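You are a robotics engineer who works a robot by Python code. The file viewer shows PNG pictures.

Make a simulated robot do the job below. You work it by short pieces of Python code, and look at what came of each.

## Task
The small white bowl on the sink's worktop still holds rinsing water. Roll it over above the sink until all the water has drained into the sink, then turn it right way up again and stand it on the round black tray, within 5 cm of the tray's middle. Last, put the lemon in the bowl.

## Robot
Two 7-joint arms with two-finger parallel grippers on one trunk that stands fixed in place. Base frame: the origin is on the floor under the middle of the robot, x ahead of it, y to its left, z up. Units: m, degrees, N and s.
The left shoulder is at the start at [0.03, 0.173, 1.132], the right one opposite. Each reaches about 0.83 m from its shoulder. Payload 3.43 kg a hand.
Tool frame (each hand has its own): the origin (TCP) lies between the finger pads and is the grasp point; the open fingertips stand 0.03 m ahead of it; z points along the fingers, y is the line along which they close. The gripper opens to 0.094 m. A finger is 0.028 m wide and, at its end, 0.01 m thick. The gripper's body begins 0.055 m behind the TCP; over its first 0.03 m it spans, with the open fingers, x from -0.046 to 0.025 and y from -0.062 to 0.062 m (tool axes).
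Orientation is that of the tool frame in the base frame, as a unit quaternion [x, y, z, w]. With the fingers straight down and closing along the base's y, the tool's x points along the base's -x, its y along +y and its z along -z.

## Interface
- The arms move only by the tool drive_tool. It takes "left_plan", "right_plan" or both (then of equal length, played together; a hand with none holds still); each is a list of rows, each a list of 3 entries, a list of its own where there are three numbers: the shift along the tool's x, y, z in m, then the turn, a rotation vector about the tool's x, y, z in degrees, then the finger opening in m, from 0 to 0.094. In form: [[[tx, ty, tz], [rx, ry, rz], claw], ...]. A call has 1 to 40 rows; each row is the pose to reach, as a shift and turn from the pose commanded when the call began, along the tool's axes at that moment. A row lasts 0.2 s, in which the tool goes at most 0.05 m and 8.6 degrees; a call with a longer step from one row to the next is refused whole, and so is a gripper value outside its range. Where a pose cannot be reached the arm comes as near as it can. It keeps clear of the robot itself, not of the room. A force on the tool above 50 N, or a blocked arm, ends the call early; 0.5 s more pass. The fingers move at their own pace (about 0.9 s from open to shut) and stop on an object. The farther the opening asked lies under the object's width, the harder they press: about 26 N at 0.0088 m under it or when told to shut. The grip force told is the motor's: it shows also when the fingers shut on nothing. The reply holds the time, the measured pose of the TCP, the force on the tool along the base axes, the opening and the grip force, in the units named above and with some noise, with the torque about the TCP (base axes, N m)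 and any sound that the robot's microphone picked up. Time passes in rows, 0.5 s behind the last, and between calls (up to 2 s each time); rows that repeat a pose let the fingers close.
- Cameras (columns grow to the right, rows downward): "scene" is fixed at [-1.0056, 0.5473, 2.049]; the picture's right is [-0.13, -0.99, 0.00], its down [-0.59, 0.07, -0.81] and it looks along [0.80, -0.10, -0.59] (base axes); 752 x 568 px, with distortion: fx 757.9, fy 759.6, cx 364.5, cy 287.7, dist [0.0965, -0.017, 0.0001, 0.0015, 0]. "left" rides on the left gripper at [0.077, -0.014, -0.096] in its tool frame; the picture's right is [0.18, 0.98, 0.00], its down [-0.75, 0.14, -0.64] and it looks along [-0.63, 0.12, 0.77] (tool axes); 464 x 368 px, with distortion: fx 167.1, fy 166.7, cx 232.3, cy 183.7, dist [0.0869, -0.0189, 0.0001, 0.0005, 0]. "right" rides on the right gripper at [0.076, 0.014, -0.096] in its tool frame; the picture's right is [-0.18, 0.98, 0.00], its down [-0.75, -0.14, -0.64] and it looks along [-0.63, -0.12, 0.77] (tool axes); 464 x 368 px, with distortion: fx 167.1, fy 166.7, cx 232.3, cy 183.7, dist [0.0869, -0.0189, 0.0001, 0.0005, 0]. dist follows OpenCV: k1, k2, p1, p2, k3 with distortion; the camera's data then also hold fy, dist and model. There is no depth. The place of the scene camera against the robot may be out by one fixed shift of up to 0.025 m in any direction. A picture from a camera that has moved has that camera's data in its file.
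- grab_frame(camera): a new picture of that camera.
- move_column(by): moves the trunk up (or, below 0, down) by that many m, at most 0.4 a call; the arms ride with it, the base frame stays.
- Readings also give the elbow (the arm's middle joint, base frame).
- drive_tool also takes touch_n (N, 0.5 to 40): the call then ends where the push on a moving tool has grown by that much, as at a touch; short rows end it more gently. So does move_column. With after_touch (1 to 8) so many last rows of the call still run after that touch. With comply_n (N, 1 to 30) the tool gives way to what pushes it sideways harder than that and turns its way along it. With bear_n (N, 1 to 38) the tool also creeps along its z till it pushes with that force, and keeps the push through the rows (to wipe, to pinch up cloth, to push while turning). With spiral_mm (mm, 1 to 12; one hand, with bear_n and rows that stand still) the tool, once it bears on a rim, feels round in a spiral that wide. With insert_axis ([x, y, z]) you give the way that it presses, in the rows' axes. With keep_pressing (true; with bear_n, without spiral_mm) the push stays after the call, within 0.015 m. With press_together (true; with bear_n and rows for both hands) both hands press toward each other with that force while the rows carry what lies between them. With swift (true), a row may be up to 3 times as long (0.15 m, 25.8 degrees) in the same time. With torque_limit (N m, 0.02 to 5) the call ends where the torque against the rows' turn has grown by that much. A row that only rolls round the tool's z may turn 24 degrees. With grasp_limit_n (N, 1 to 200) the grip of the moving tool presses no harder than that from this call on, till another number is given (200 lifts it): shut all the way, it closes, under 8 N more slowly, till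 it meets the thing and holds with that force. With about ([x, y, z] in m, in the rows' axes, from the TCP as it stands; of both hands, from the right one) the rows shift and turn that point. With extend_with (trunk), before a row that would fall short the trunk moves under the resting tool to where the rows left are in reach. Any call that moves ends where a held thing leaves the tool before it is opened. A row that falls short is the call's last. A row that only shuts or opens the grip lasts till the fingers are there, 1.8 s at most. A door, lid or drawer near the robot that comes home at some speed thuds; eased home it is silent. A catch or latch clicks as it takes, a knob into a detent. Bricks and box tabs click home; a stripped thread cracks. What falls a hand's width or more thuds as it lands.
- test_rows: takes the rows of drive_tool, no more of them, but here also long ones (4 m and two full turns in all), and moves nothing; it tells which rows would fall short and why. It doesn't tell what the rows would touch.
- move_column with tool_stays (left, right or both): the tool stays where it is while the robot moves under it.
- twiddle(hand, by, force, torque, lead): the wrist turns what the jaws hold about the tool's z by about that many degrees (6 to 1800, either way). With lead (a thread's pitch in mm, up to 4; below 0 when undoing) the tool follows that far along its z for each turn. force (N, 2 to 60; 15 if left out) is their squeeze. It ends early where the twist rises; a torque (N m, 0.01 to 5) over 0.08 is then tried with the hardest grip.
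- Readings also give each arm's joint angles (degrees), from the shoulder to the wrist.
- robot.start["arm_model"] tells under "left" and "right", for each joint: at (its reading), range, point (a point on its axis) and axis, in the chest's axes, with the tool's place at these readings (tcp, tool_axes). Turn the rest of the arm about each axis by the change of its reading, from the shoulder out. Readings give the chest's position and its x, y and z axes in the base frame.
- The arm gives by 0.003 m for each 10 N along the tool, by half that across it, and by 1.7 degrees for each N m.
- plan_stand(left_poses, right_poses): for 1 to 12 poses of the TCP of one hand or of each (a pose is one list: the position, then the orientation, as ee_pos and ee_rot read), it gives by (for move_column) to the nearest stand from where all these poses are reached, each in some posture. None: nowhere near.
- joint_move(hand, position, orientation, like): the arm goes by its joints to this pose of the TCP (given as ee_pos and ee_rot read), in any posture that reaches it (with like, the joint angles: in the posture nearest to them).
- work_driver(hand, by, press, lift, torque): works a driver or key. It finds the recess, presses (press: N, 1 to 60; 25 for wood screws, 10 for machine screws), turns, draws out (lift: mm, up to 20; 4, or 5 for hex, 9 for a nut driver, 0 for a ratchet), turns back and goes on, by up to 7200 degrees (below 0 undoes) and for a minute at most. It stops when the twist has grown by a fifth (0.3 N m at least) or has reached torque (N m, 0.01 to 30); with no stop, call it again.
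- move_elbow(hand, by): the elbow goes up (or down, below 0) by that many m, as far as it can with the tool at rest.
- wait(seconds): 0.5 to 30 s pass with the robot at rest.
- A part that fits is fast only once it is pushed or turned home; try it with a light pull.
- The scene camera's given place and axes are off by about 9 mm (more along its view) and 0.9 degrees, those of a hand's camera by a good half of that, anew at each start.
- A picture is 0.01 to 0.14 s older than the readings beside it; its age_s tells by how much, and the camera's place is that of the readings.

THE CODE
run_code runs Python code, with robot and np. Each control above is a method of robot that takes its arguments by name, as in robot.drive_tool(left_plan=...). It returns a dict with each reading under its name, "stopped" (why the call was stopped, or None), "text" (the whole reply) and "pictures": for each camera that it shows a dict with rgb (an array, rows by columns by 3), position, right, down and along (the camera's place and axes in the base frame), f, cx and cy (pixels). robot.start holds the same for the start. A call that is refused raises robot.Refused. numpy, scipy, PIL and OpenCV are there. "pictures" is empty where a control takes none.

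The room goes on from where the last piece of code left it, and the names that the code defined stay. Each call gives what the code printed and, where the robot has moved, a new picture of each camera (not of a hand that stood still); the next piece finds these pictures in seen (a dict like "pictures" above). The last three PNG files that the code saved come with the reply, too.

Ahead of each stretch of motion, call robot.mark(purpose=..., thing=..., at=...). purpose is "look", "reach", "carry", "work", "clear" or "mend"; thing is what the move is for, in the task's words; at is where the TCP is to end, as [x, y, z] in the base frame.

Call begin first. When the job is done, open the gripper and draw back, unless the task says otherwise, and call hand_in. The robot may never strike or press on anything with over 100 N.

Request:
begin()

```text
The code runs in /workdir/runs/start0.
clock: 0.0
left_ee_pos: [0.3006, 0.4165, 1.2714]
left_ee_rot: [0.0, 1.0, 0.0, 0.0]
left_ft_force: [0.8, 0.3, -0.4]
left_torque: [0.0, 0.01, 0.0]
left_grip_width: 0.0943
left_grip_force: 0.1
left_joint angles: [21.7, -5.5, -0.3, 86.3, -18.6, 91.4, -23.7]
left_elbow: [0.0337, 0.2885, 1.4352]
right_ee_pos: [0.4286, 0.0354, 1.2444]
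right_ee_rot: [0.0, 1.0, 0.0, 0.0]
right_ft_force: [-0.3, -0.2, 0.4]
right_torque: [-0.01, -0.04, 0.03]
right_grip_width: 0.0941
right_grip_force: 0.1
right_joint angles: [-38.6, 32.5, -1.8, 69.1, -15.0, 90.7, 38.4]
right_elbow: [0.1869, -0.1421, 1.4113]
trunk travel left (down, up): [-0.249, 0.161]
chest position: [-0.0004, -0.0008, 1.1326]
chest axes: [[1.0, 0.0, 0.0], [0.0, 1.0, 0.0], [0.0, 0.0, 1.0]]
at 0 s; pictures: scene, right, left
```

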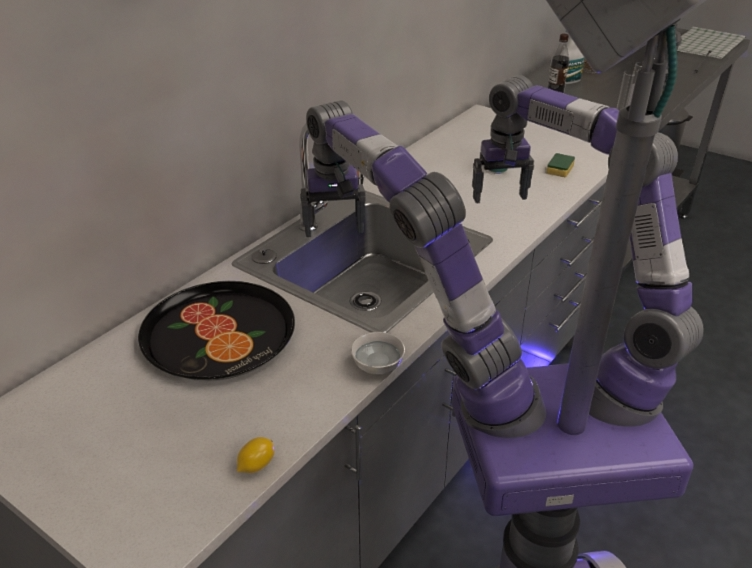

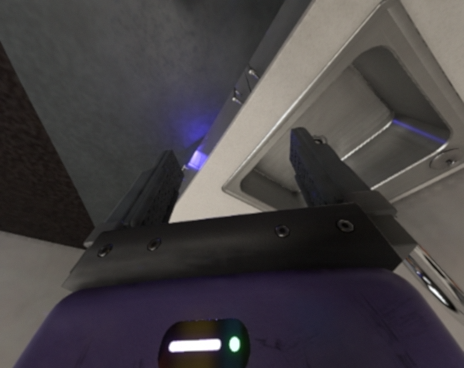

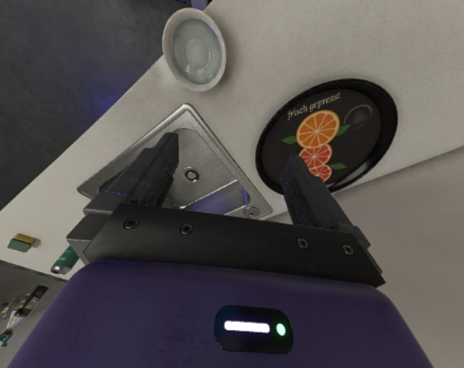

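```python
import cv2, pickle
from PIL import Image
st=robot.start
print(st.keys())
for c,p in st['pictures'].items():
    print(c,{k:v for k,v in p.items() if k!='rgb'})
print(st['arm_model'])
def save(name,rgb,box=None,s=3):
    if box: rgb=rgb[box[1]:box[3],box[0]:box[2]]
    Image.fromarray(cv2.resize(np.asarray(rgb,dtype=np.uint8),None,fx=s,fy=s,interpolation=cv2.INTER_CUBIC)).save(name)
P0=st['pictures']
save('a.png',P0['scene']['rgb'],(200,150,520,400),4)
save('b.png',P0['left']['rgb'],(60,0,420,260),4)
save('c.png',P0['right']['rgb'],(180,0,464,330),3)
```

```text
dict_keys(['stopped', 'text', 'clock', 'left_ee_pos', 'left_ee_rot', 'left_ft_force', 'left_torque', 'left_grip_width', 'left_grip_force', 'left_joint angles', 'left_elbow', 'right_ee_pos', 'right_ee_rot', 'right_ft_force', 'right_torque', 'right_grip_width', 'right_grip_force', 'right_joint angles', 'right_elbow', 'trunk travel left (down, up)', 'chest position', 'chest axes', 'pictures', 'arm_model'])
scene {'position': array([-1.0056,  0.5473,  2.049 ]), 'right': array([-0.1257, -0.9921,  0.    ]), 'down': array([-0.5856,  0.0742, -0.8072]), 'along': array([ 0.8008, -0.1015, -0.5903]), 'f': 757.9, 'cx': 364.5, 'cy': 287.7, 'fy': 759.6, 'dist': array([ 0.0965, -0.017 ,  0.0001,  0.0015,  0.    ]), 'model': 'radial', 'age_s': 0.087}
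right {'position': array([0.3517, 0.0492, 1.3427]), 'right': array([ 0.1852,  0.9827, -0.0014]), 'down': array([ 0.7537, -0.1412,  0.6418]), 'along': array([ 0.6306, -0.1199, -0.7668]), 'f': 167.1, 'cx': 232.3, 'cy': 183.7, 'fy': 166.7, 'dist': array([ 0.0869, -0.0189,  0.0001,  0.0005,  0.    ]), 'model': 'radial', 'age_s': 0.045}
left {'position': array([0.2248, 0.4031, 1.3674]), 'right': array([-0.1842,  0.9829,  0.0019]), 'down': array([0.7532, 0.1399, 0.6427]), 'along': array([ 0.6314,  0.1197, -0.7661]), 'f': 167.1, 'cx': 232.3, 'cy': 183.7, 'fy': 166.7, 'dist': array([ 0.0869, -0.0189,  0.0001,  0.0005,  0.    ]), 'model': 'radial', 'age_s': 0.037}
{'left': {'at': [21.71, -5.53, -0.25, 86.32, -18.57, 91.36, -23.7], 'range': [[-129.0, 129.0], [-84.0, 118.0], [-147.0, 147.0], [2.0, 147.0], [-164.0, 164.0], [-115.0, 115.0], [-172.0, 172.0]], 'point': [[0.03, 0.1192, -0.1485], [0.03, 0.1734, 0.0], [0.0213, 0.2032, 0.0916], [0.0339, 0.2863, 0.3041], [0.1158, 0.3346, 0.34], [0.3011, 0.4159, 0.3448], [0.3011, 0.4159, 0.2748]], 'axis': [[0.0, 0.3429, 0.9394], [-0.37, 0.8727, -0.3186], [0.0895, -0.3078, -0.9472], [-0.374, 0.8711, -0.3184], [-0.9155, -0.4017, -0.0237], [-0.4018, 0.9157, 0.0], [0.0, 0.0, 1.0]], 'slides': [False, False, False, False, False, False, False], 'tcp': [0.3011, 0.4159, 0.1398], 'tool_axes': [[-1.0, 0.0001, 0.0], [0.0001, 1.0, 0.0], [0.0, 0.0, -1.0]]}, 'right': {'at': [-38.56, 32.47, -1.75, 69.13, -14.95, 90.75, 38.41], 'range': [[-129.0, 129.0], [-84.0, 118.0], [-147.0, 147.0], [2.0, 147.0], [-164.0, 164.0], [-115.0, 115.0], [-172.0, 172.0]], 'point': [[0.03, -0.1192, -0.1485], [0.03, -0.1734, 0.0], [0.0706, -0.171, 0.0878], [0.1894, -0.1421, 0.2807], [0.2694, -0.0904, 0.3162], [0.4279, 0.0353, 0.3189], [0.4279, 0.0353, 0.2489]], 'axis': [[0.0, 0.3429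, -0.9394], [-0.6233, 0.7346, 0.2681], [0.4198, 0.025, 0.9073], [-0.6029, 0.755, 0.2581], [0.7835, 0.6212, 0.013], [-0.6213, 0.7836, 0.0001], [-0.0001, 0.0001, -1.0]], 'slides': [False, False, False, False, False, False, False], 'tcp': [0.4279, 0.0353, 0.1139], 'tool_axes': [[-1.0, 0.0, 0.0001], [0.0, 1.0, 0.0], [-0.0001, 0.0001, -1.0]]}}
at 0 s; pictures: a.png, b.png, c.png
```

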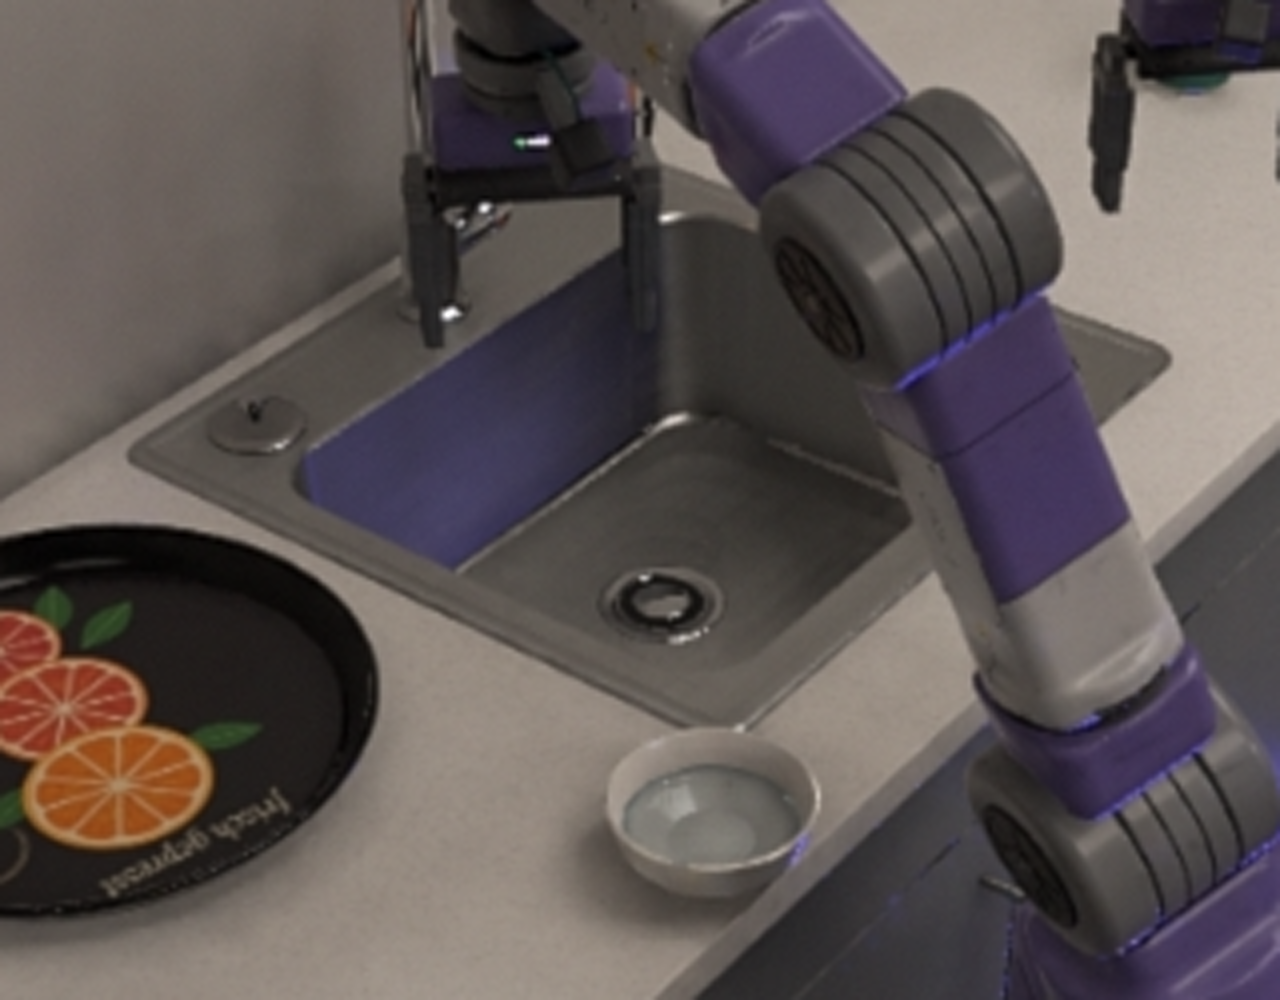

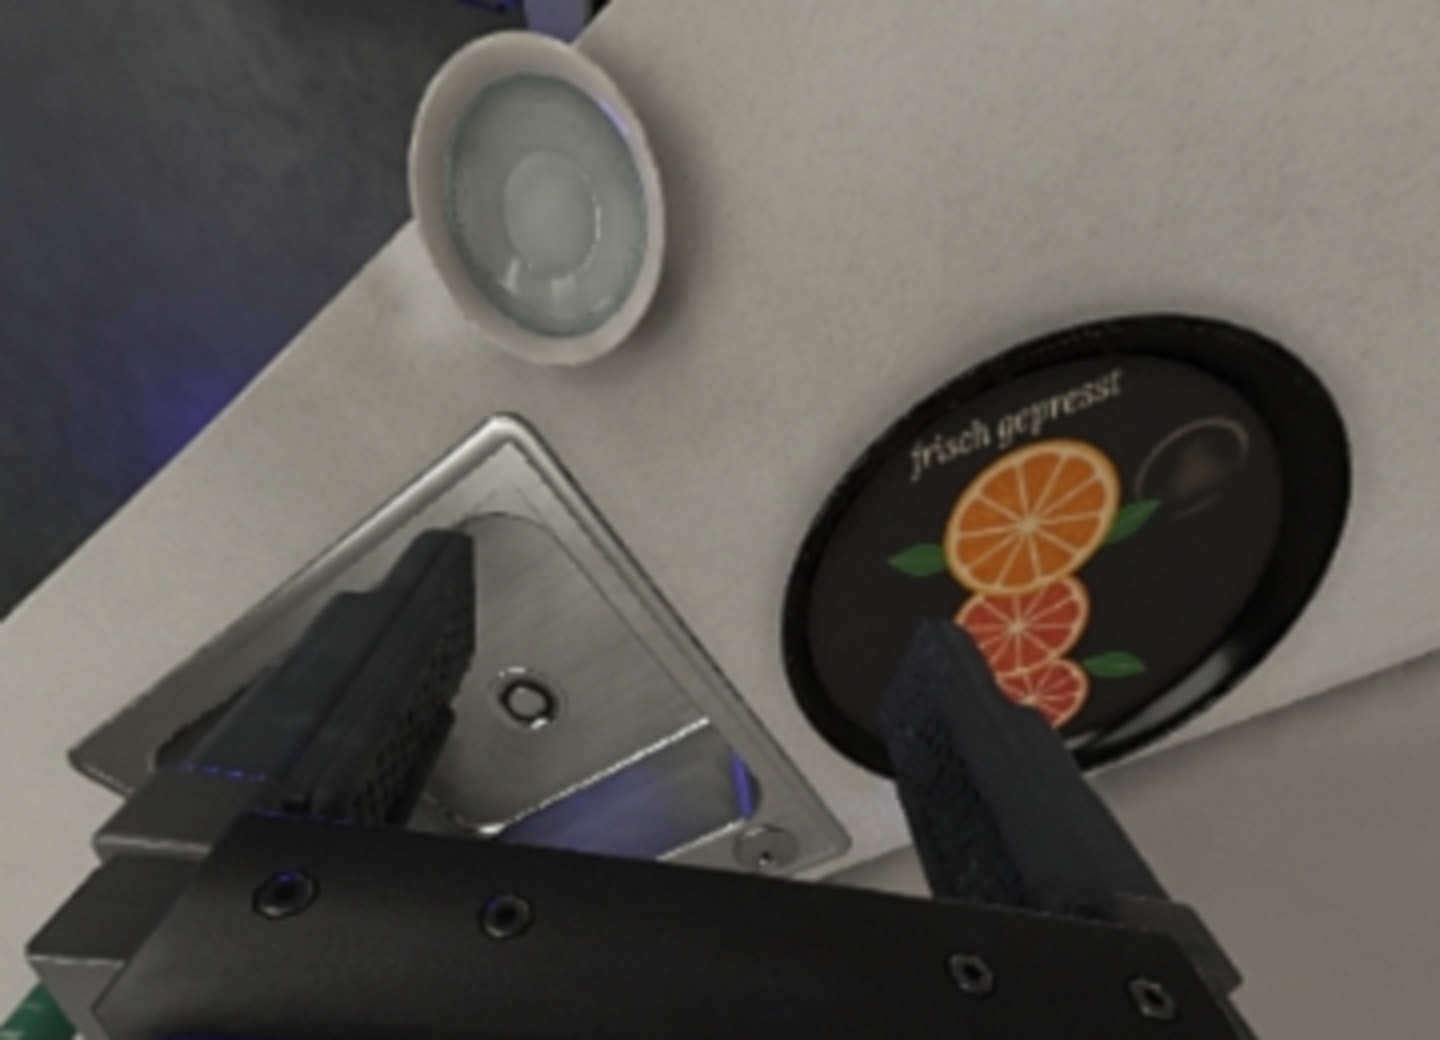

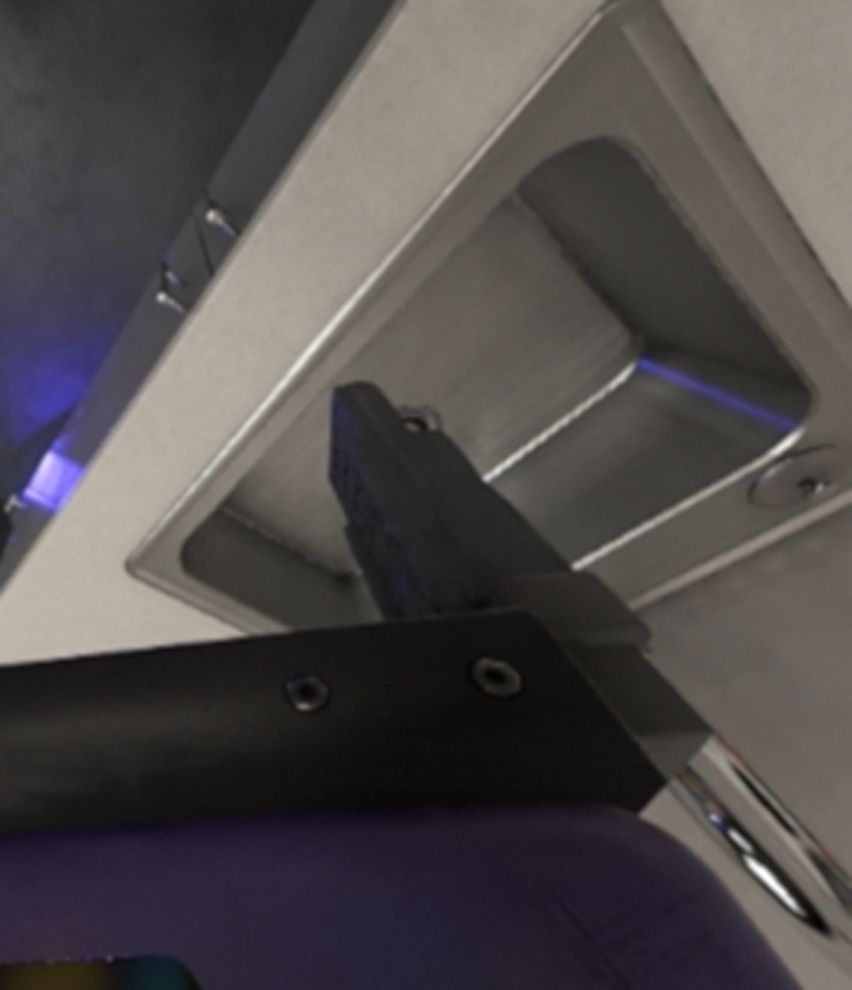

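```python
from scipy.spatial.transform import Rotation as R, Slerp
from scipy.optimize import least_squares
np.set_printoptions(precision=4,suppress=True,linewidth=150)
def K(p): return np.array([[p['f'],0,p['cx']],[0,p['fy'],p['cy']],[0,0,1.]])
def ray(p,uv):
    n=cv2.undistortPointsIter(np.array([[uv]],float),K(p),np.array(p['dist'],float),None,None,(3,100,1e-9))[0,0]
    d=n[0]*np.array(p['right'])+n[1]*np.array(p['down'])+np.array(p['along'])
    return np.array(p['position']),d/np.linalg.norm(d)
def proj(p,X):
    X=np.atleast_2d(X)-p['position']
    M=np.array([p['right'],p['down'],p['along']])
    return cv2.projectPoints(X@M.T,np.zeros(3),np.zeros(3),K(p),np.array(p['dist'],float))[0][:,0]
def onz(p,uv,z):
    o,d=ray(p,uv); return o+d*(z-o[2])/d[2]
def tri(obs):
    A=np.zeros((3,3));b=np.zeros(3)
    rs=[ray(p,uv) for p,uv in obs]
    for o,d in rs:
        M=np.eye(3)-np.outer(d,d);A+=M;b+=M@o
    X=np.linalg.solve(A,b)
    return X,[round(float(np.linalg.norm(np.cross(X-o,d))),4) for o,d in rs]
def un(x,y,ox,oy,s): return ((x+.5)/s-.5+ox,(y+.5)/s-.5+oy)
S=lambda x,y:(P0['scene'],un(x,y,200,150,4))
L=lambda x,y:(P0['left'],un(x,y,60,0,4))
Rr=lambda x,y:(P0['right'],un(x,y,180,0,3))
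feat={'farleft':[S(128,458),L(853,848)],'nearright':[S(1171,357),L(68,762),Rr(126,569)],'drain':[S(661,601),L(525,701),Rr(414,424)],
'plug':[S(255,408),L(766,853),Rr(812,486)],'orange':[S(119,786),L(1030,525)],'red':[S(64,709),L(1017,627)],'nearleft':[S(722,738),L(503,410)],
'leaftip':[S(262,727),L(887,562)]}
for k,o in feat.items():
    print(k,*tri(o))
    if len(o)==3: print('   hands',*tri(o[1:]))
save('a.png',P0['scene']['rgb'],(335,315,425,390),12)
save('b.png',P0['left']['rgb'],(145,0,245,105),10)
save('c.png',P0['scene']['rgb'],(120,260,320,490),5)
```

```text
farleft [0.7752 0.6961 0.8549] [0.0028, 0.0028]
nearright [ 0.7267 -0.0473  0.91  ] [0.0159, 0.0044, 0.0121]
   hands [ 0.7362 -0.0615  0.9013] [0.0021, 0.0021]
drain [0.7062 0.3148 0.7459] [0.0145, 0.0156, 0.0098]
   hands [0.6917 0.3041 0.7683] [0.0082, 0.0082]
plug [0.7422 0.5942 0.9093] [0.0094, 0.0131, 0.0046]
   hands [0.7225 0.5737 0.9295] [0.0005, 0.0005]
orange [0.3813 0.6886 0.8838] [0.0033, 0.0033]
red [0.4641 0.7244 0.8792] [0.0024, 0.0024]
nearleft [0.3627 0.3234 0.9042] [0.0135, 0.0135]
leaftip [0.4292 0.6023 0.879 ] [0.006, 0.006]
at 0 s; pictures: a.png, b.png, c.png
```

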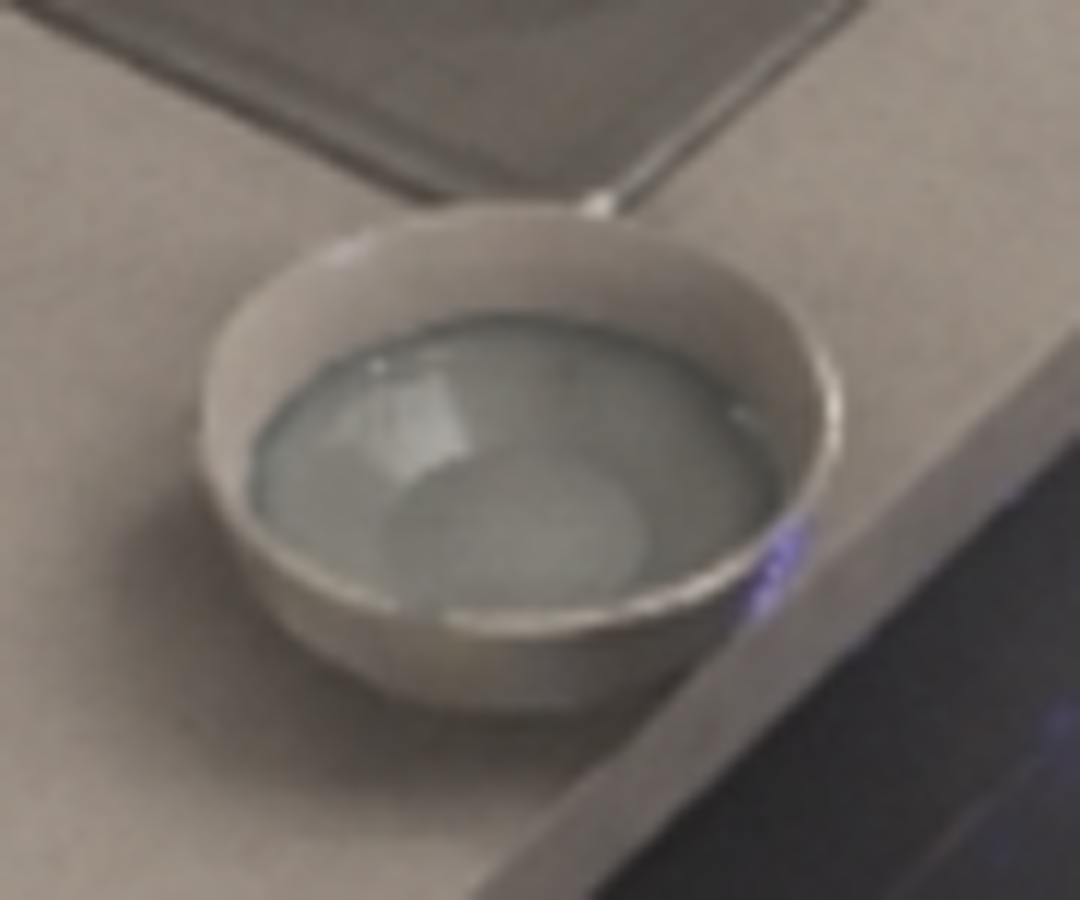

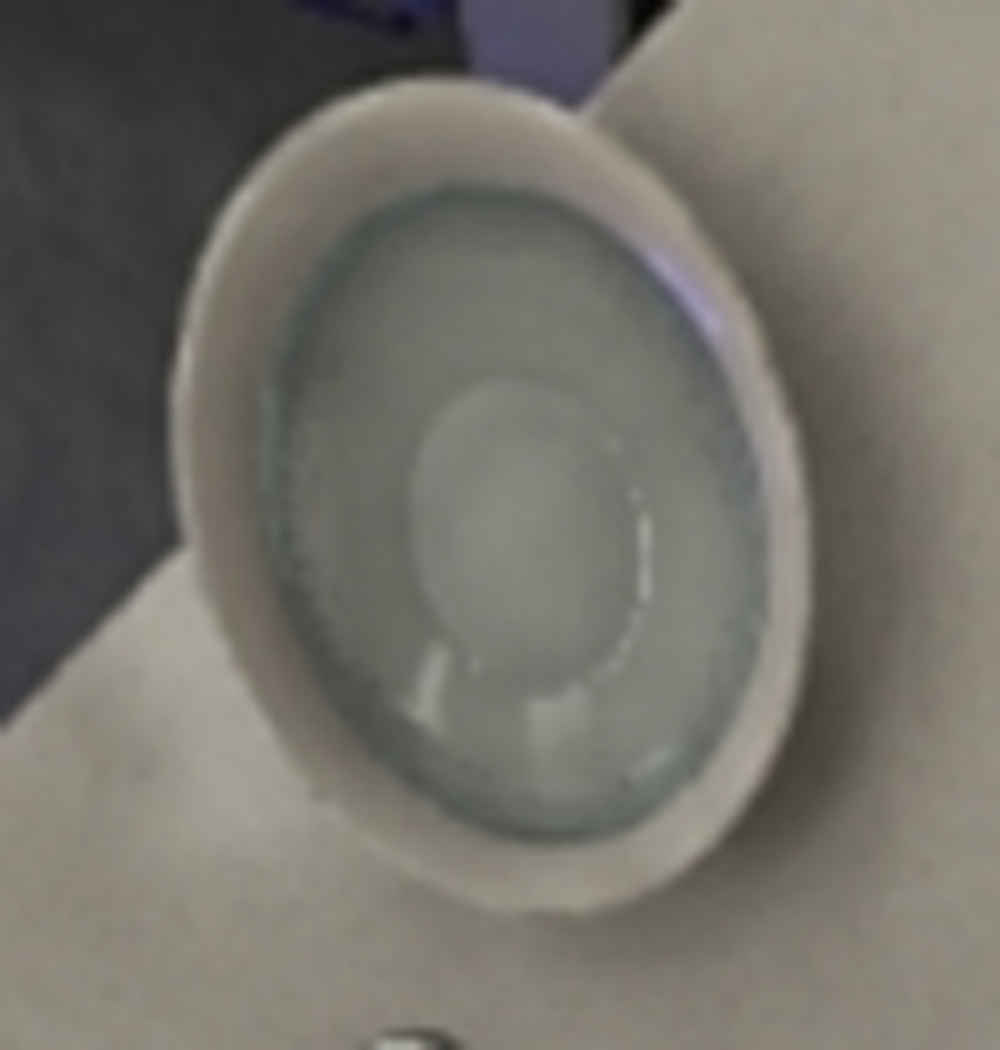

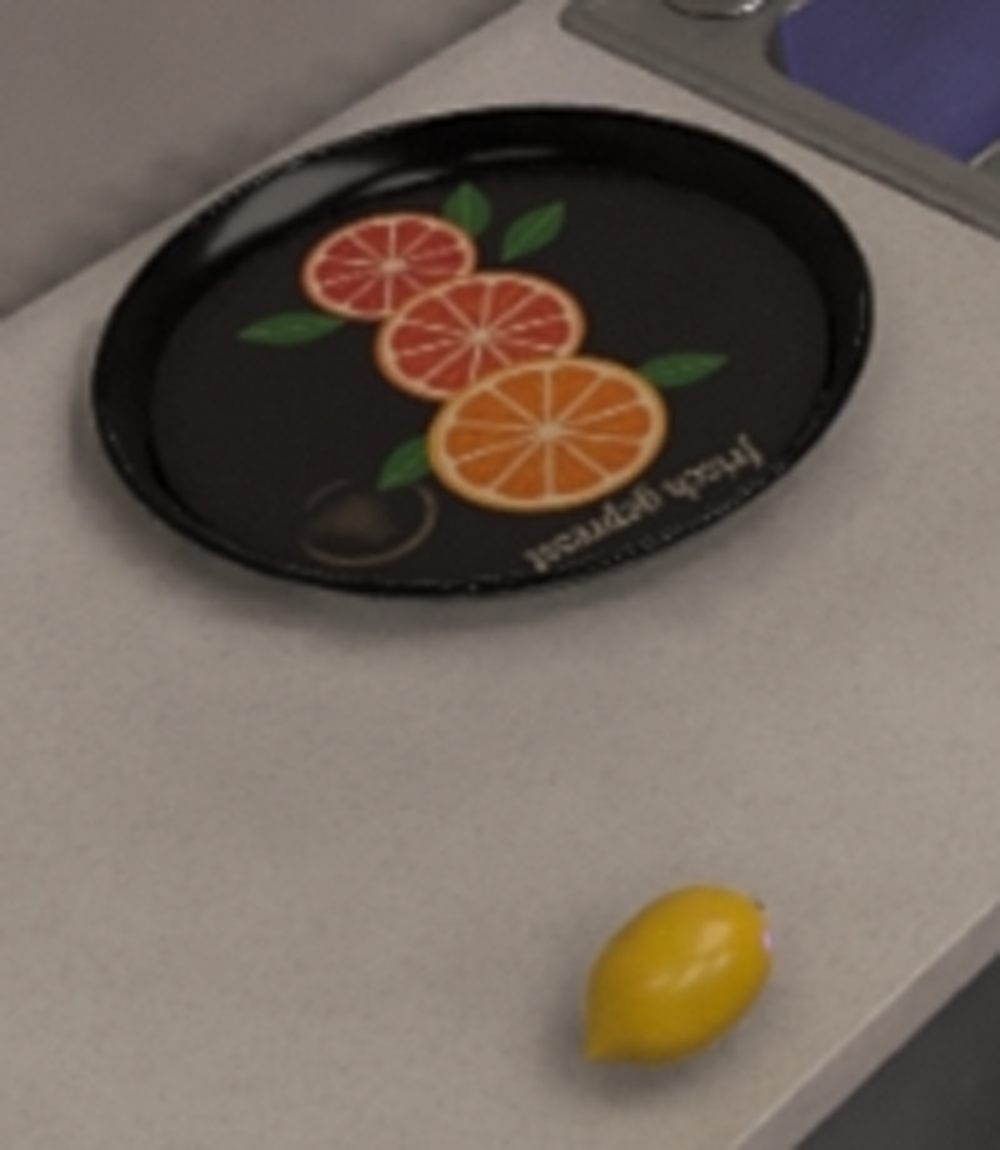

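```python
def avg(cam,n=4):
    ps=[robot.grab_frame(camera=cam)['pictures'][cam] for _ in range(n)]
    p=dict(ps[-1]); p['rgb']=np.mean([q['rgb'].astype(float) for q in ps],0).round().astype(np.uint8)
    for k in ['position','right','down','along']: p[k]=np.mean([q[k] for q in ps],0)
    return p
A0={c:avg(c) for c in ['scene','left','right']}
def gam(im,g=0.65): return (255*(im/255.)**g).astype(np.uint8)
for c in A0: print(c,A0[c]['position'],A0[c]['along'])
save('a.png',gam(A0['scene']['rgb']),(280,90,400,250),8)
save('b.png',gam(A0['scene']['rgb']),(440,110,580,270),8)
save('c.png',gam(A0['left']['rgb']),(0,0,464,368),3)
```

```text
scene [-1.0056  0.5473  2.049 ] [ 0.8008 -0.1015 -0.5903]
left [0.2248 0.4031 1.3674] [ 0.6314  0.1197 -0.7661]
right [0.3517 0.0492 1.3427] [ 0.6306 -0.1199 -0.7668]
at 0 s; pictures: a.png, b.png, c.png
```

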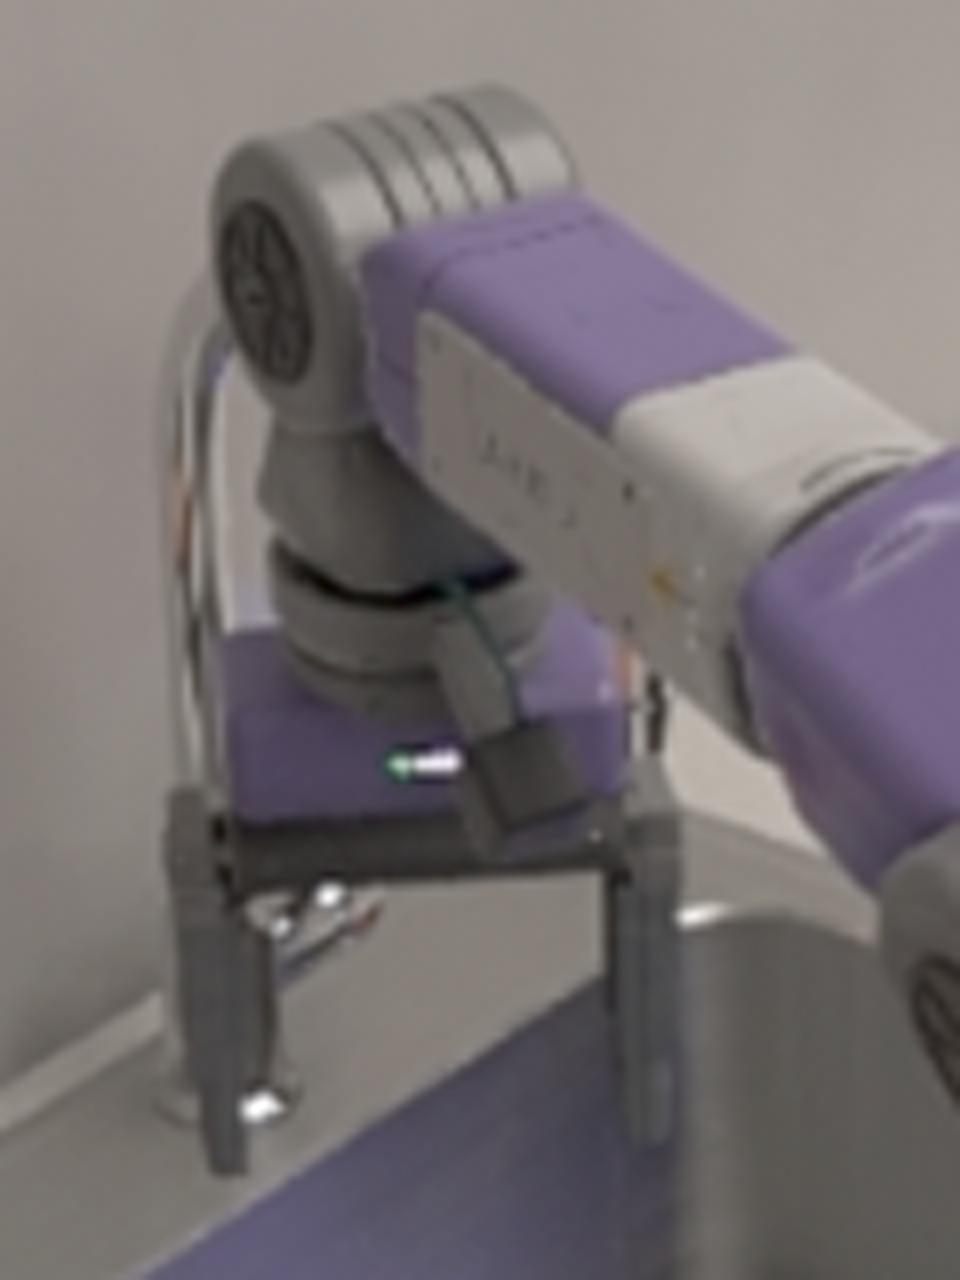

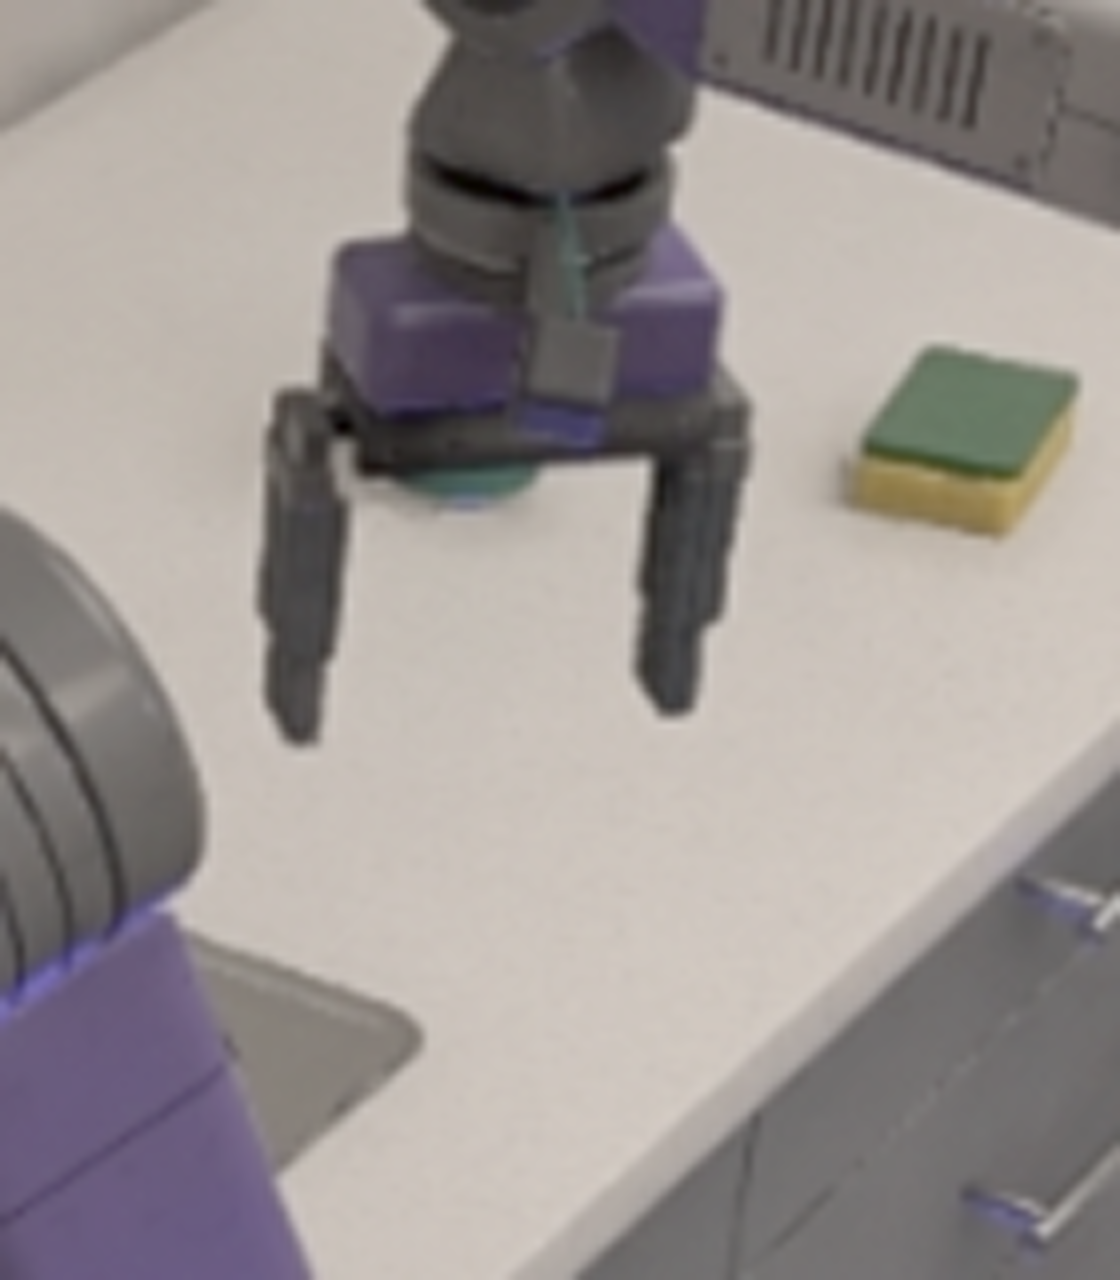

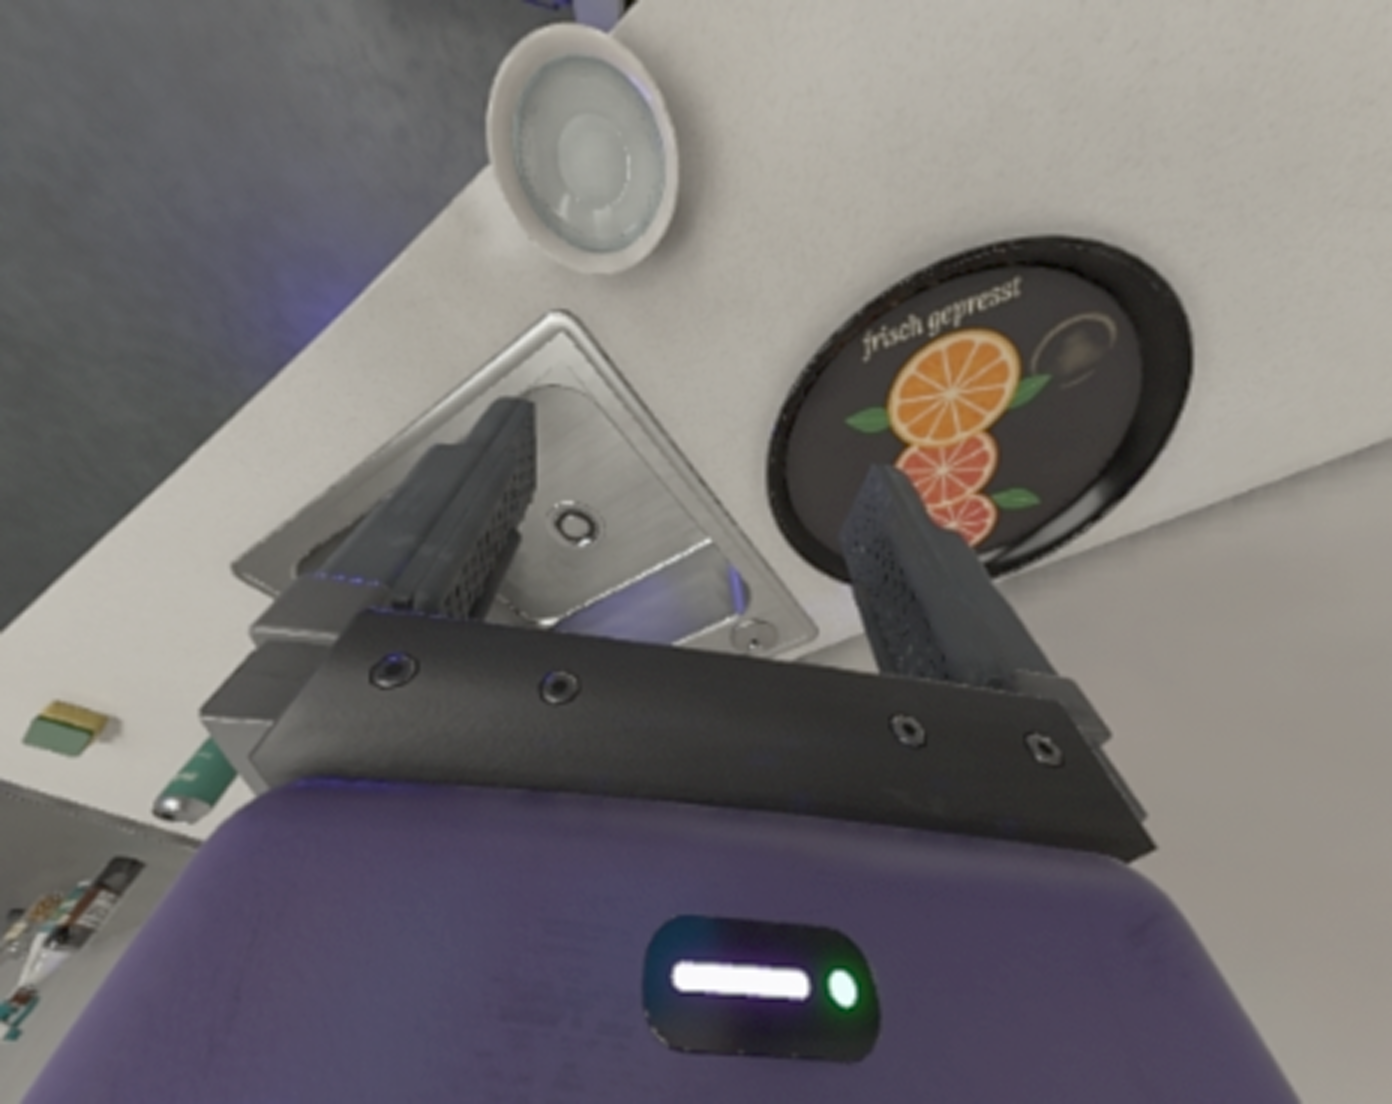

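```python
def adj(p,v):
    q=dict(p); Rm=R.from_rotvec(v[3:]).as_matrix()
    q['position']=np.array(p['position'])+v[:3]
    for k in ['right','down','along']: q[k]=Rm@np.array(p[k])
    return q
lp=np.array(st['left_ee_pos']); rp=np.array(st['right_ee_pos'])
tips=[('scene',lp+[-.012,.052,-.03],un(228,1175,280,90,8)),('scene',lp+[-.012,-.052,-.03],un(650,1142,280,90,8)),
('scene',rp+[-.012,.052,-.03],un(301,745,440,110,8)),('scene',rp+[-.012,-.052,-.03],un(675,715,440,110,8)),
('left',lp+[-.012,-.047,-.03],un(532,400,0,0,3)),('left',lp+[-.012,.047,-.03],un(873,465,0,0,3)),
('right',rp+[-.012,.047,-.03],un(335,385,180,0,3)),('right',rp+[-.012,-.047,-.03],(172.5,150))]
for c,X,uv in tips: print(c,proj(A0[c],X),uv)
s_=lambda x,y:('scene',un(x,y,200,150,4)); l_=lambda x,y:('left',un(x,y,60,0,4)); r_=lambda x,y:('right',un(x,y,180,0,3))
s2=lambda x,y:('scene',un(x,y,120,260,5))
pts={'farleft':([s_(130,456),l_(850,848)],0.002),'nearright':([s_(1169,357),l_(70,762),r_(128,569)],0.002),'drain':([s_(661,603),l_(525,701),r_(414,424)],None),
'plug':([s_(255,408),l_(766,855),r_(812,488)],None),'orange':([s2(547,430),l_(1030,525)],.004),'red':([s2(479,335),l_(1017,627)],.004),
'leaftip':([s2(728,358),l_(887,562)],.004),'leaf2':([s2(236,335),l_(1147,667)],.004),'leaf3':([s2(378,488),l_(1160,502)],.004),
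'nearleft':([l_(503,412),r_(632,-8)],.002),
'sponge':([('scene',un(970,410,440,110,8)),('left',un(58,735,0,0,3))],None)}
sb=lambda x,y:('scene',un(x,y,335,315,12)); lb=lambda x,y:('left',un(x,y,145,0,10))
circ={'rim':[sb(*a) for a in [(200,420),(240,315),(340,240),(500,200),(680,228),(790,305),(843,410),(810,520),(720,592),(530,638),(380,612),(260,545)]]+[lb(*a) for a in [(440,75),(320,112),(225,210),(172,380),(188,550),(260,720),(400,875),(550,912),(700,845),(790,700),(812,540),(770,370),(690,220),(580,118)]],
'water':[sb(*a) for a in [(248,485),(300,390),(400,333),(520,312),(650,338),(740,400),(785,485)]]+[lb(*a) for a in [(480,183),(360,215),(275,330),(255,470),(300,650),(410,790),(550,845),(680,795),(760,660),(762,480),(700,330),(600,220)]],
'bottom':[sb(*a) for a in [(385,540),(430,475),(520,450),(610,475),(650,540)]]+[lb(*a) for a in [(510,377),(435,420),(410,520),(445,640),(540,700),(625,650),(650,540),(610,435)]],
'tray':[s2(*a) for a in [(90,390),(130,280),(260,175),(420,117),(570,103),(740,140),(850,230),(875,320),(830,430),(700,535),(560,587),(420,600),(260,575),(140,500)]]+[l_(*a) for a in [(781,630),(810,530),(900,412),(1020,340),(1160,313),(1280,350),(1350,470),(1320,590),(1230,690),(1120,763),(850,765),(800,710)]]}
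l3=lambda x,y:('left',un(x,y,0,0,3))
front=[sb(1080,325),sb(480,890),s2(1000,903),s2(735,1148),('scene',un(1120,727,440,110,8)),('scene',un(500,1280,440,110,8)),lb(0,735),lb(185,547),lb(675,5),l_(0,625),l_(200,425),r_(405,3),r_(218,280),r_(0,600)]
back=[s2(0,322),s2(520,3),l3(1390,440),l3(1000,578),l3(820,652),r_(640,610),r_(850,505),('scene',un(0,132,440,110,8)),('scene',un(210,3,440,110,8))]
names=list(pts)
x0=np.r_[np.zeros(18),.89,np.concatenate([tri([(A0[c],uv) for c,uv in pts[k][0]])[0] for k in names]),
 [.26,.36,.94,.06],[.26,.36,.92,.05],[.26,.36,.9,.025],[.45,.72,.92,.18],np.radians(44),.43,1.03]
def unpack(x):
    cams={c:adj(A0[c],x[6*i:6*i+6]) for i,c in enumerate(['scene','left','right'])}
    n=19+3*len(names)
    return cams,x[18],dict(zip(names,x[19:n].reshape(-1,3))),dict(zip(circ,x[n:n+16].reshape(4,4))),x[n+16:]
th=np.linspace(0,2*np.pi,361)
def dpoly(Q,uv):
    uv=np.array(uv); i=np.argmin(np.linalg.norm((Q[1:]+Q[:-1])/2-uv,axis=1)); t=Q[i+1]-Q[i]; t/=np.linalg.norm(t); w=uv-Q[i]
    return t[0]*w[1]-t[1]*w[0]
def ring(c): return np.c_[c[0]+c[3]*np.cos(th),c[1]+c[3]*np.sin(th),c[2]+0*th]
def res(x):
    cams,h,X,C,(a,d1,d2)=unpack(x); r=[]
    r+=list(x[:3]/.014)+list(x[3:6]/np.radians(.6))
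    for i in (6,12): r+=list(x[i:i+3]/.003)+list(x[i+3:i+6]/np.radians(.35))
    for c,P,uv in tips: r+=list((proj(cams[c],P)[0]-uv)/(.8 if c=='scene' else 1.5))
    for k in names:
        for c,uv in pts[k][0]: r+=list((proj(cams[c],X[k])[0]-uv)/(.6 if k!='nearleft' else 2))
        if pts[k][1] is not None: r.append((X[k][2]-h-pts[k][1])/.002)
    for k in circ:
        Q={c:proj(cams[c],ring(C[k])) for c in ['scene','left']}
        for c,uv in circ[k]: r.append(dpoly(Q[c],uv)/.6)
    for k in ['water','bottom']: r+=list((C[k][:2]-C['rim'][:2])/.0005)
    n=np.array([np.cos(a),np.sin(a),0]); t=np.array([-n[1],n[0],0])
    for ln,d in ((front,d1),(back,d2)):
        for c,uv in ln:
            P=onz(cams[c],uv,h); P=P+n*(d-P@n)
            r.append(dpoly(proj(cams[c],np.array([P-.01*t,P+.01*t])),uv)/.8)
    return np.array(r)
sol=least_squares(res,x0,loss='soft_l1',x_scale=.01)
cams,H,X,C,E=unpack(sol.x)
sd=np.sqrt(np.diag(np.linalg.inv(sol.jac.T@sol.jac)))
print(sol.cost,len(sol.fun),sol.x[:18].reshape(3,6),H,sd[18]); print(X); print(C); print(np.degrees(E[0]),E[1:]); print(sd[-19:])
print(sol.fun.round(1))
```

```text
scene [[322.3789 231.8178]] (308.0625, 236.4375)
scene [[373.7535 228.3742]] (360.8125, 232.3125)
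scene [[490.4112 199.8416]] (477.1875, 202.6875)
scene [[536.5837 196.6817]] (523.9375, 198.9375)
left [[174.7704 135.7194]] (177.0, 133.0)
left [[287.9224 155.0404]] (290.6666666666667, 154.66666666666666)
right [[288.5525 135.9981]] (291.3333333333333, 128.0)
right [[177.5187 155.1434]] (172.5, 150)
34.27959749386963 203 [[ 0.0107 -0.0162  0.0091  0.0024  0.0037 -0.0105]
 [ 0.0024 -0.0002  0.0017 -0.0138  0.0103  0.0021]
 [ 0.0077  0.0007 -0.0043 -0.0085  0.0007 -0.0023]] 0.9055783058288995 0.003315319294463486
{'farleft': array([0.7099, 0.656 , 0.907 ]), 'nearright': array([ 0.732 , -0.062 ,  0.9073]), 'drain': array([0.6977, 0.299 , 0.7538]), 'plug': array([0.7336, 0.5717, 0.9201]), 'orange': array([0.3676, 0.6618, 0.9101]), 'red': array([0.443 , 0.694 , 0.9094]), 'leaftip': array([0.4097, 0.5775, 0.9094]), 'leaf2': array([0.4587, 0.8077, 0.9097]), 'leaf3': array([0.3395, 0.7367, 0.9094]), 'nearleft': array([0.3644, 0.3064, 0.9078]), 'sponge': array([ 1.0998, -0.3853,  0.9342])}
{'rim': array([0.2613, 0.3309, 0.9517, 0.0598]), 'water': array([0.2615, 0.331 , 0.9326, 0.0502]), 'bottom': array([0.2616, 0.3312, 0.9204, 0.0249]), 'tray': array([0.4226, 0.6867, 0.9276, 0.1806])}
44.66268341078418 [0.3779 0.9966]
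[0.0017 0.0012 0.0029 0.0004 0.0017 0.0012 0.0031 0.0005 0.0017 0.0012 0.0033 0.0004 0.0028 0.003  0.0032 0.0013 0.0039 0.0015 0.0056]
[ 0.8 -1.2  0.6  0.2  0.4 -1.   0.8 -0.1  0.6 -2.3  1.7  0.3  2.6  0.2 -1.4 -1.4  0.1 -0.4  1.1 -0.1 -0.4  0.2  0.7 -0.3 -0.1  0.   0.5  0.6 -0.2
 -0.3 -0.1  0.5  0.5 -0.3  0.1 -0.8  0.4 -0.8 -0.3 -0.5 -1.   0.1 -0.7 -0.6 -0.2 -0.1  0.6 -0.1  1.2 -2.9  0.3  1.  -0.1  0.2 -0.3  2.  -0.  -0.4
  0.   0.3 -0.   0.2  0.3  0.3  0.1  0.3  0.3 -0.1  0.2 -0.1  0.2  0.  -0.1  0.1  0.2  0.1  0.3  0.1  0.2  0.1  0.2  0.2 -0.1  0.6  0.6 -0.5 -0.4
  0.1  0.1  0.5 -0.   0.8 -0.6 -0.5  0.   0.8  0.9 -0.1 -0.1  0.2  0.3  0.6  0.  -0.   0.6 -0.2 -0.1  0.3 -0.1 -0.5  0.8 -0.4 -1.2 -0.3  0.5 -0.6
 -0.1  0.4  0.  -0.3 -0.1  0.5  0.2 -0.5 -0.3 -0.9 -0.1  0.4  0.4  0.2 -0.2 -0.2 -0.1  0.7  0.7 -0.1  0.1 -0.2 -0.3  0.3  0.4  0.  -0.1 -0.8 -0.9
  0.3  0.6 -0.1  0.4  0.4 -0.1  0.  -0.3  0.4  0.9  0.5 -0.5 -0.4 -0.4  0.6  1.4  0.6  0.1 -1.3 -0.7 -1.3  1.2  1.2  0.2 -2.  -0.2  1.3 -0.5  1.2
  0.7 -0.5  0.3  0.3  0.5  0.6  0.5 -0.1 -0.3  0.3 -1.1  0.8  0.3  0.6 -0.4  0.8 -1.6 -0.1 -0.6  0.2 -0.4 -0.2  0.3 -1.4  1.2  0.4  0.1  0.2 -0.1]
at 0 s; pictures: none, as the robot has not moved
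```

```python
nn=np.array([np.cos(E[0]),np.sin(E[0]),0]); tt=np.array([-nn[1],nn[0],0])
def nt(P): return np.array([P@nn,P@tt,P[2]])
for nm,(c,uv) in {'back1':s_(330,435),'back2':s_(600,262),'left1':s_(330,520),'left2':s_(620,650),'right':s_(750,230),'front':s_(850,590),
  'Lleft':l_(650,640),'Lback':l_(700,840),'Rleft':r_(730,270),'Rback':r_(680,505),'Rfront':r_(420,265),'Rright':r_(240,612),'tapbase':('scene',un(228,1095,280,90,8))}.items():
    P=onz(cams[c],uv,H+.002); print(nm,P,nt(P))
tb=onz(cams['scene'],un(228,1095,280,90,8),H+.002); t0=tb@tt
def ont(c,uv,t0):
    o,d=ray(cams[c],uv); return o+d*(t0-o@tt)/(d@tt)
for a in [(200,780),(185,420),(215,300),(645,640),(645,750),(650,790)]:
    P=ont('scene',un(*a,280,90,8),t0); print(a,P,nt(P))
for a in [(700,765),(840,900)]:
    P=ont('right',un(*a,180,0,3),t0); print('R',a,P,nt(P))
for a in [(680,975),(590,1058),(762,905),(622,935),(738,1020)]:
    print('lemon',a,onz(cams['scene'],s2(*a)[1],H+.028))
save('a.png',gam(A0['scene']['rgb']),(220,420,295,490),12)
save('b.png',gam(A0['right']['rgb']),(300,180,464,368),6)
save('c.png',gam(A0['scene']['rgb']),(0,0,752,568),2)
```

```text
back1 [0.7134 0.523  0.9076] [ 0.875  -0.1295  0.9076]
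back2 [0.9117 0.3155 0.9076] [ 0.8703 -0.4165  0.9076]
left1 [0.6154 0.5278 0.9076] [ 0.8087 -0.0572  0.9076]
left2 [0.4545 0.3586 0.9076] [ 0.5754 -0.0644  0.9076]
right [0.9418 0.1992 0.9076] [ 0.8099 -0.5203  0.9076]
front [0.4948 0.2079 0.9076] [ 0.4981 -0.2     0.9076]
Lleft [0.5075 0.4184 0.9076] [ 0.655  -0.0591  0.9076]
Lback [0.7314 0.5035 0.9076] [ 0.8741 -0.156   0.9076]
Rleft [0.5281 0.4286 0.9076] [ 0.6769 -0.0664  0.9076]
Rback [0.7455 0.4859 0.9076] [ 0.8718 -0.1785  0.9076]
Rfront [0.4777 0.2184 0.9076] [ 0.4933 -0.1804  0.9076]
Rright [0.8272 0.0598 0.9076] [ 0.6304 -0.5389  0.9076]
tapbase [0.8661 0.4412 0.9076] [ 0.9261 -0.295   0.9076]
(200, 780) [0.8696 0.4447 1.0332] [ 0.9311 -0.295   1.0332]
(185, 420) [0.8679 0.443  1.1686] [ 0.9287 -0.295   1.1686]
(215, 300) [0.8563 0.4315 1.2156] [ 0.9124 -0.295   1.2156]
(645, 640) [0.7304 0.307  1.149 ] [ 0.7353 -0.295   1.149 ]
(645, 750) [0.7305 0.3072 1.1096] [ 0.7356 -0.295   1.1096]
(650, 790) [0.7291 0.3058 1.0957] [ 0.7336 -0.295   1.0957]
R (700, 765) [0.7677 0.3439 1.1474] [ 0.7878 -0.295   1.1474]
R (840, 900) [0.8135 0.3892 1.2123] [ 0.8522 -0.295   1.2123]
lemon (680, 975) [0.0119 0.6059 0.9336]
lemon (590, 1058) [-0.0234  0.6399  0.9336]
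lemon (762, 905) [0.0428 0.5736 0.9336]
lemon (622, 935) [0.0352 0.6278 0.9336]
lemon (738, 1020) [-0.0133  0.5846  0.9336]
at 0 s; pictures: a.png, b.png, c.png
```

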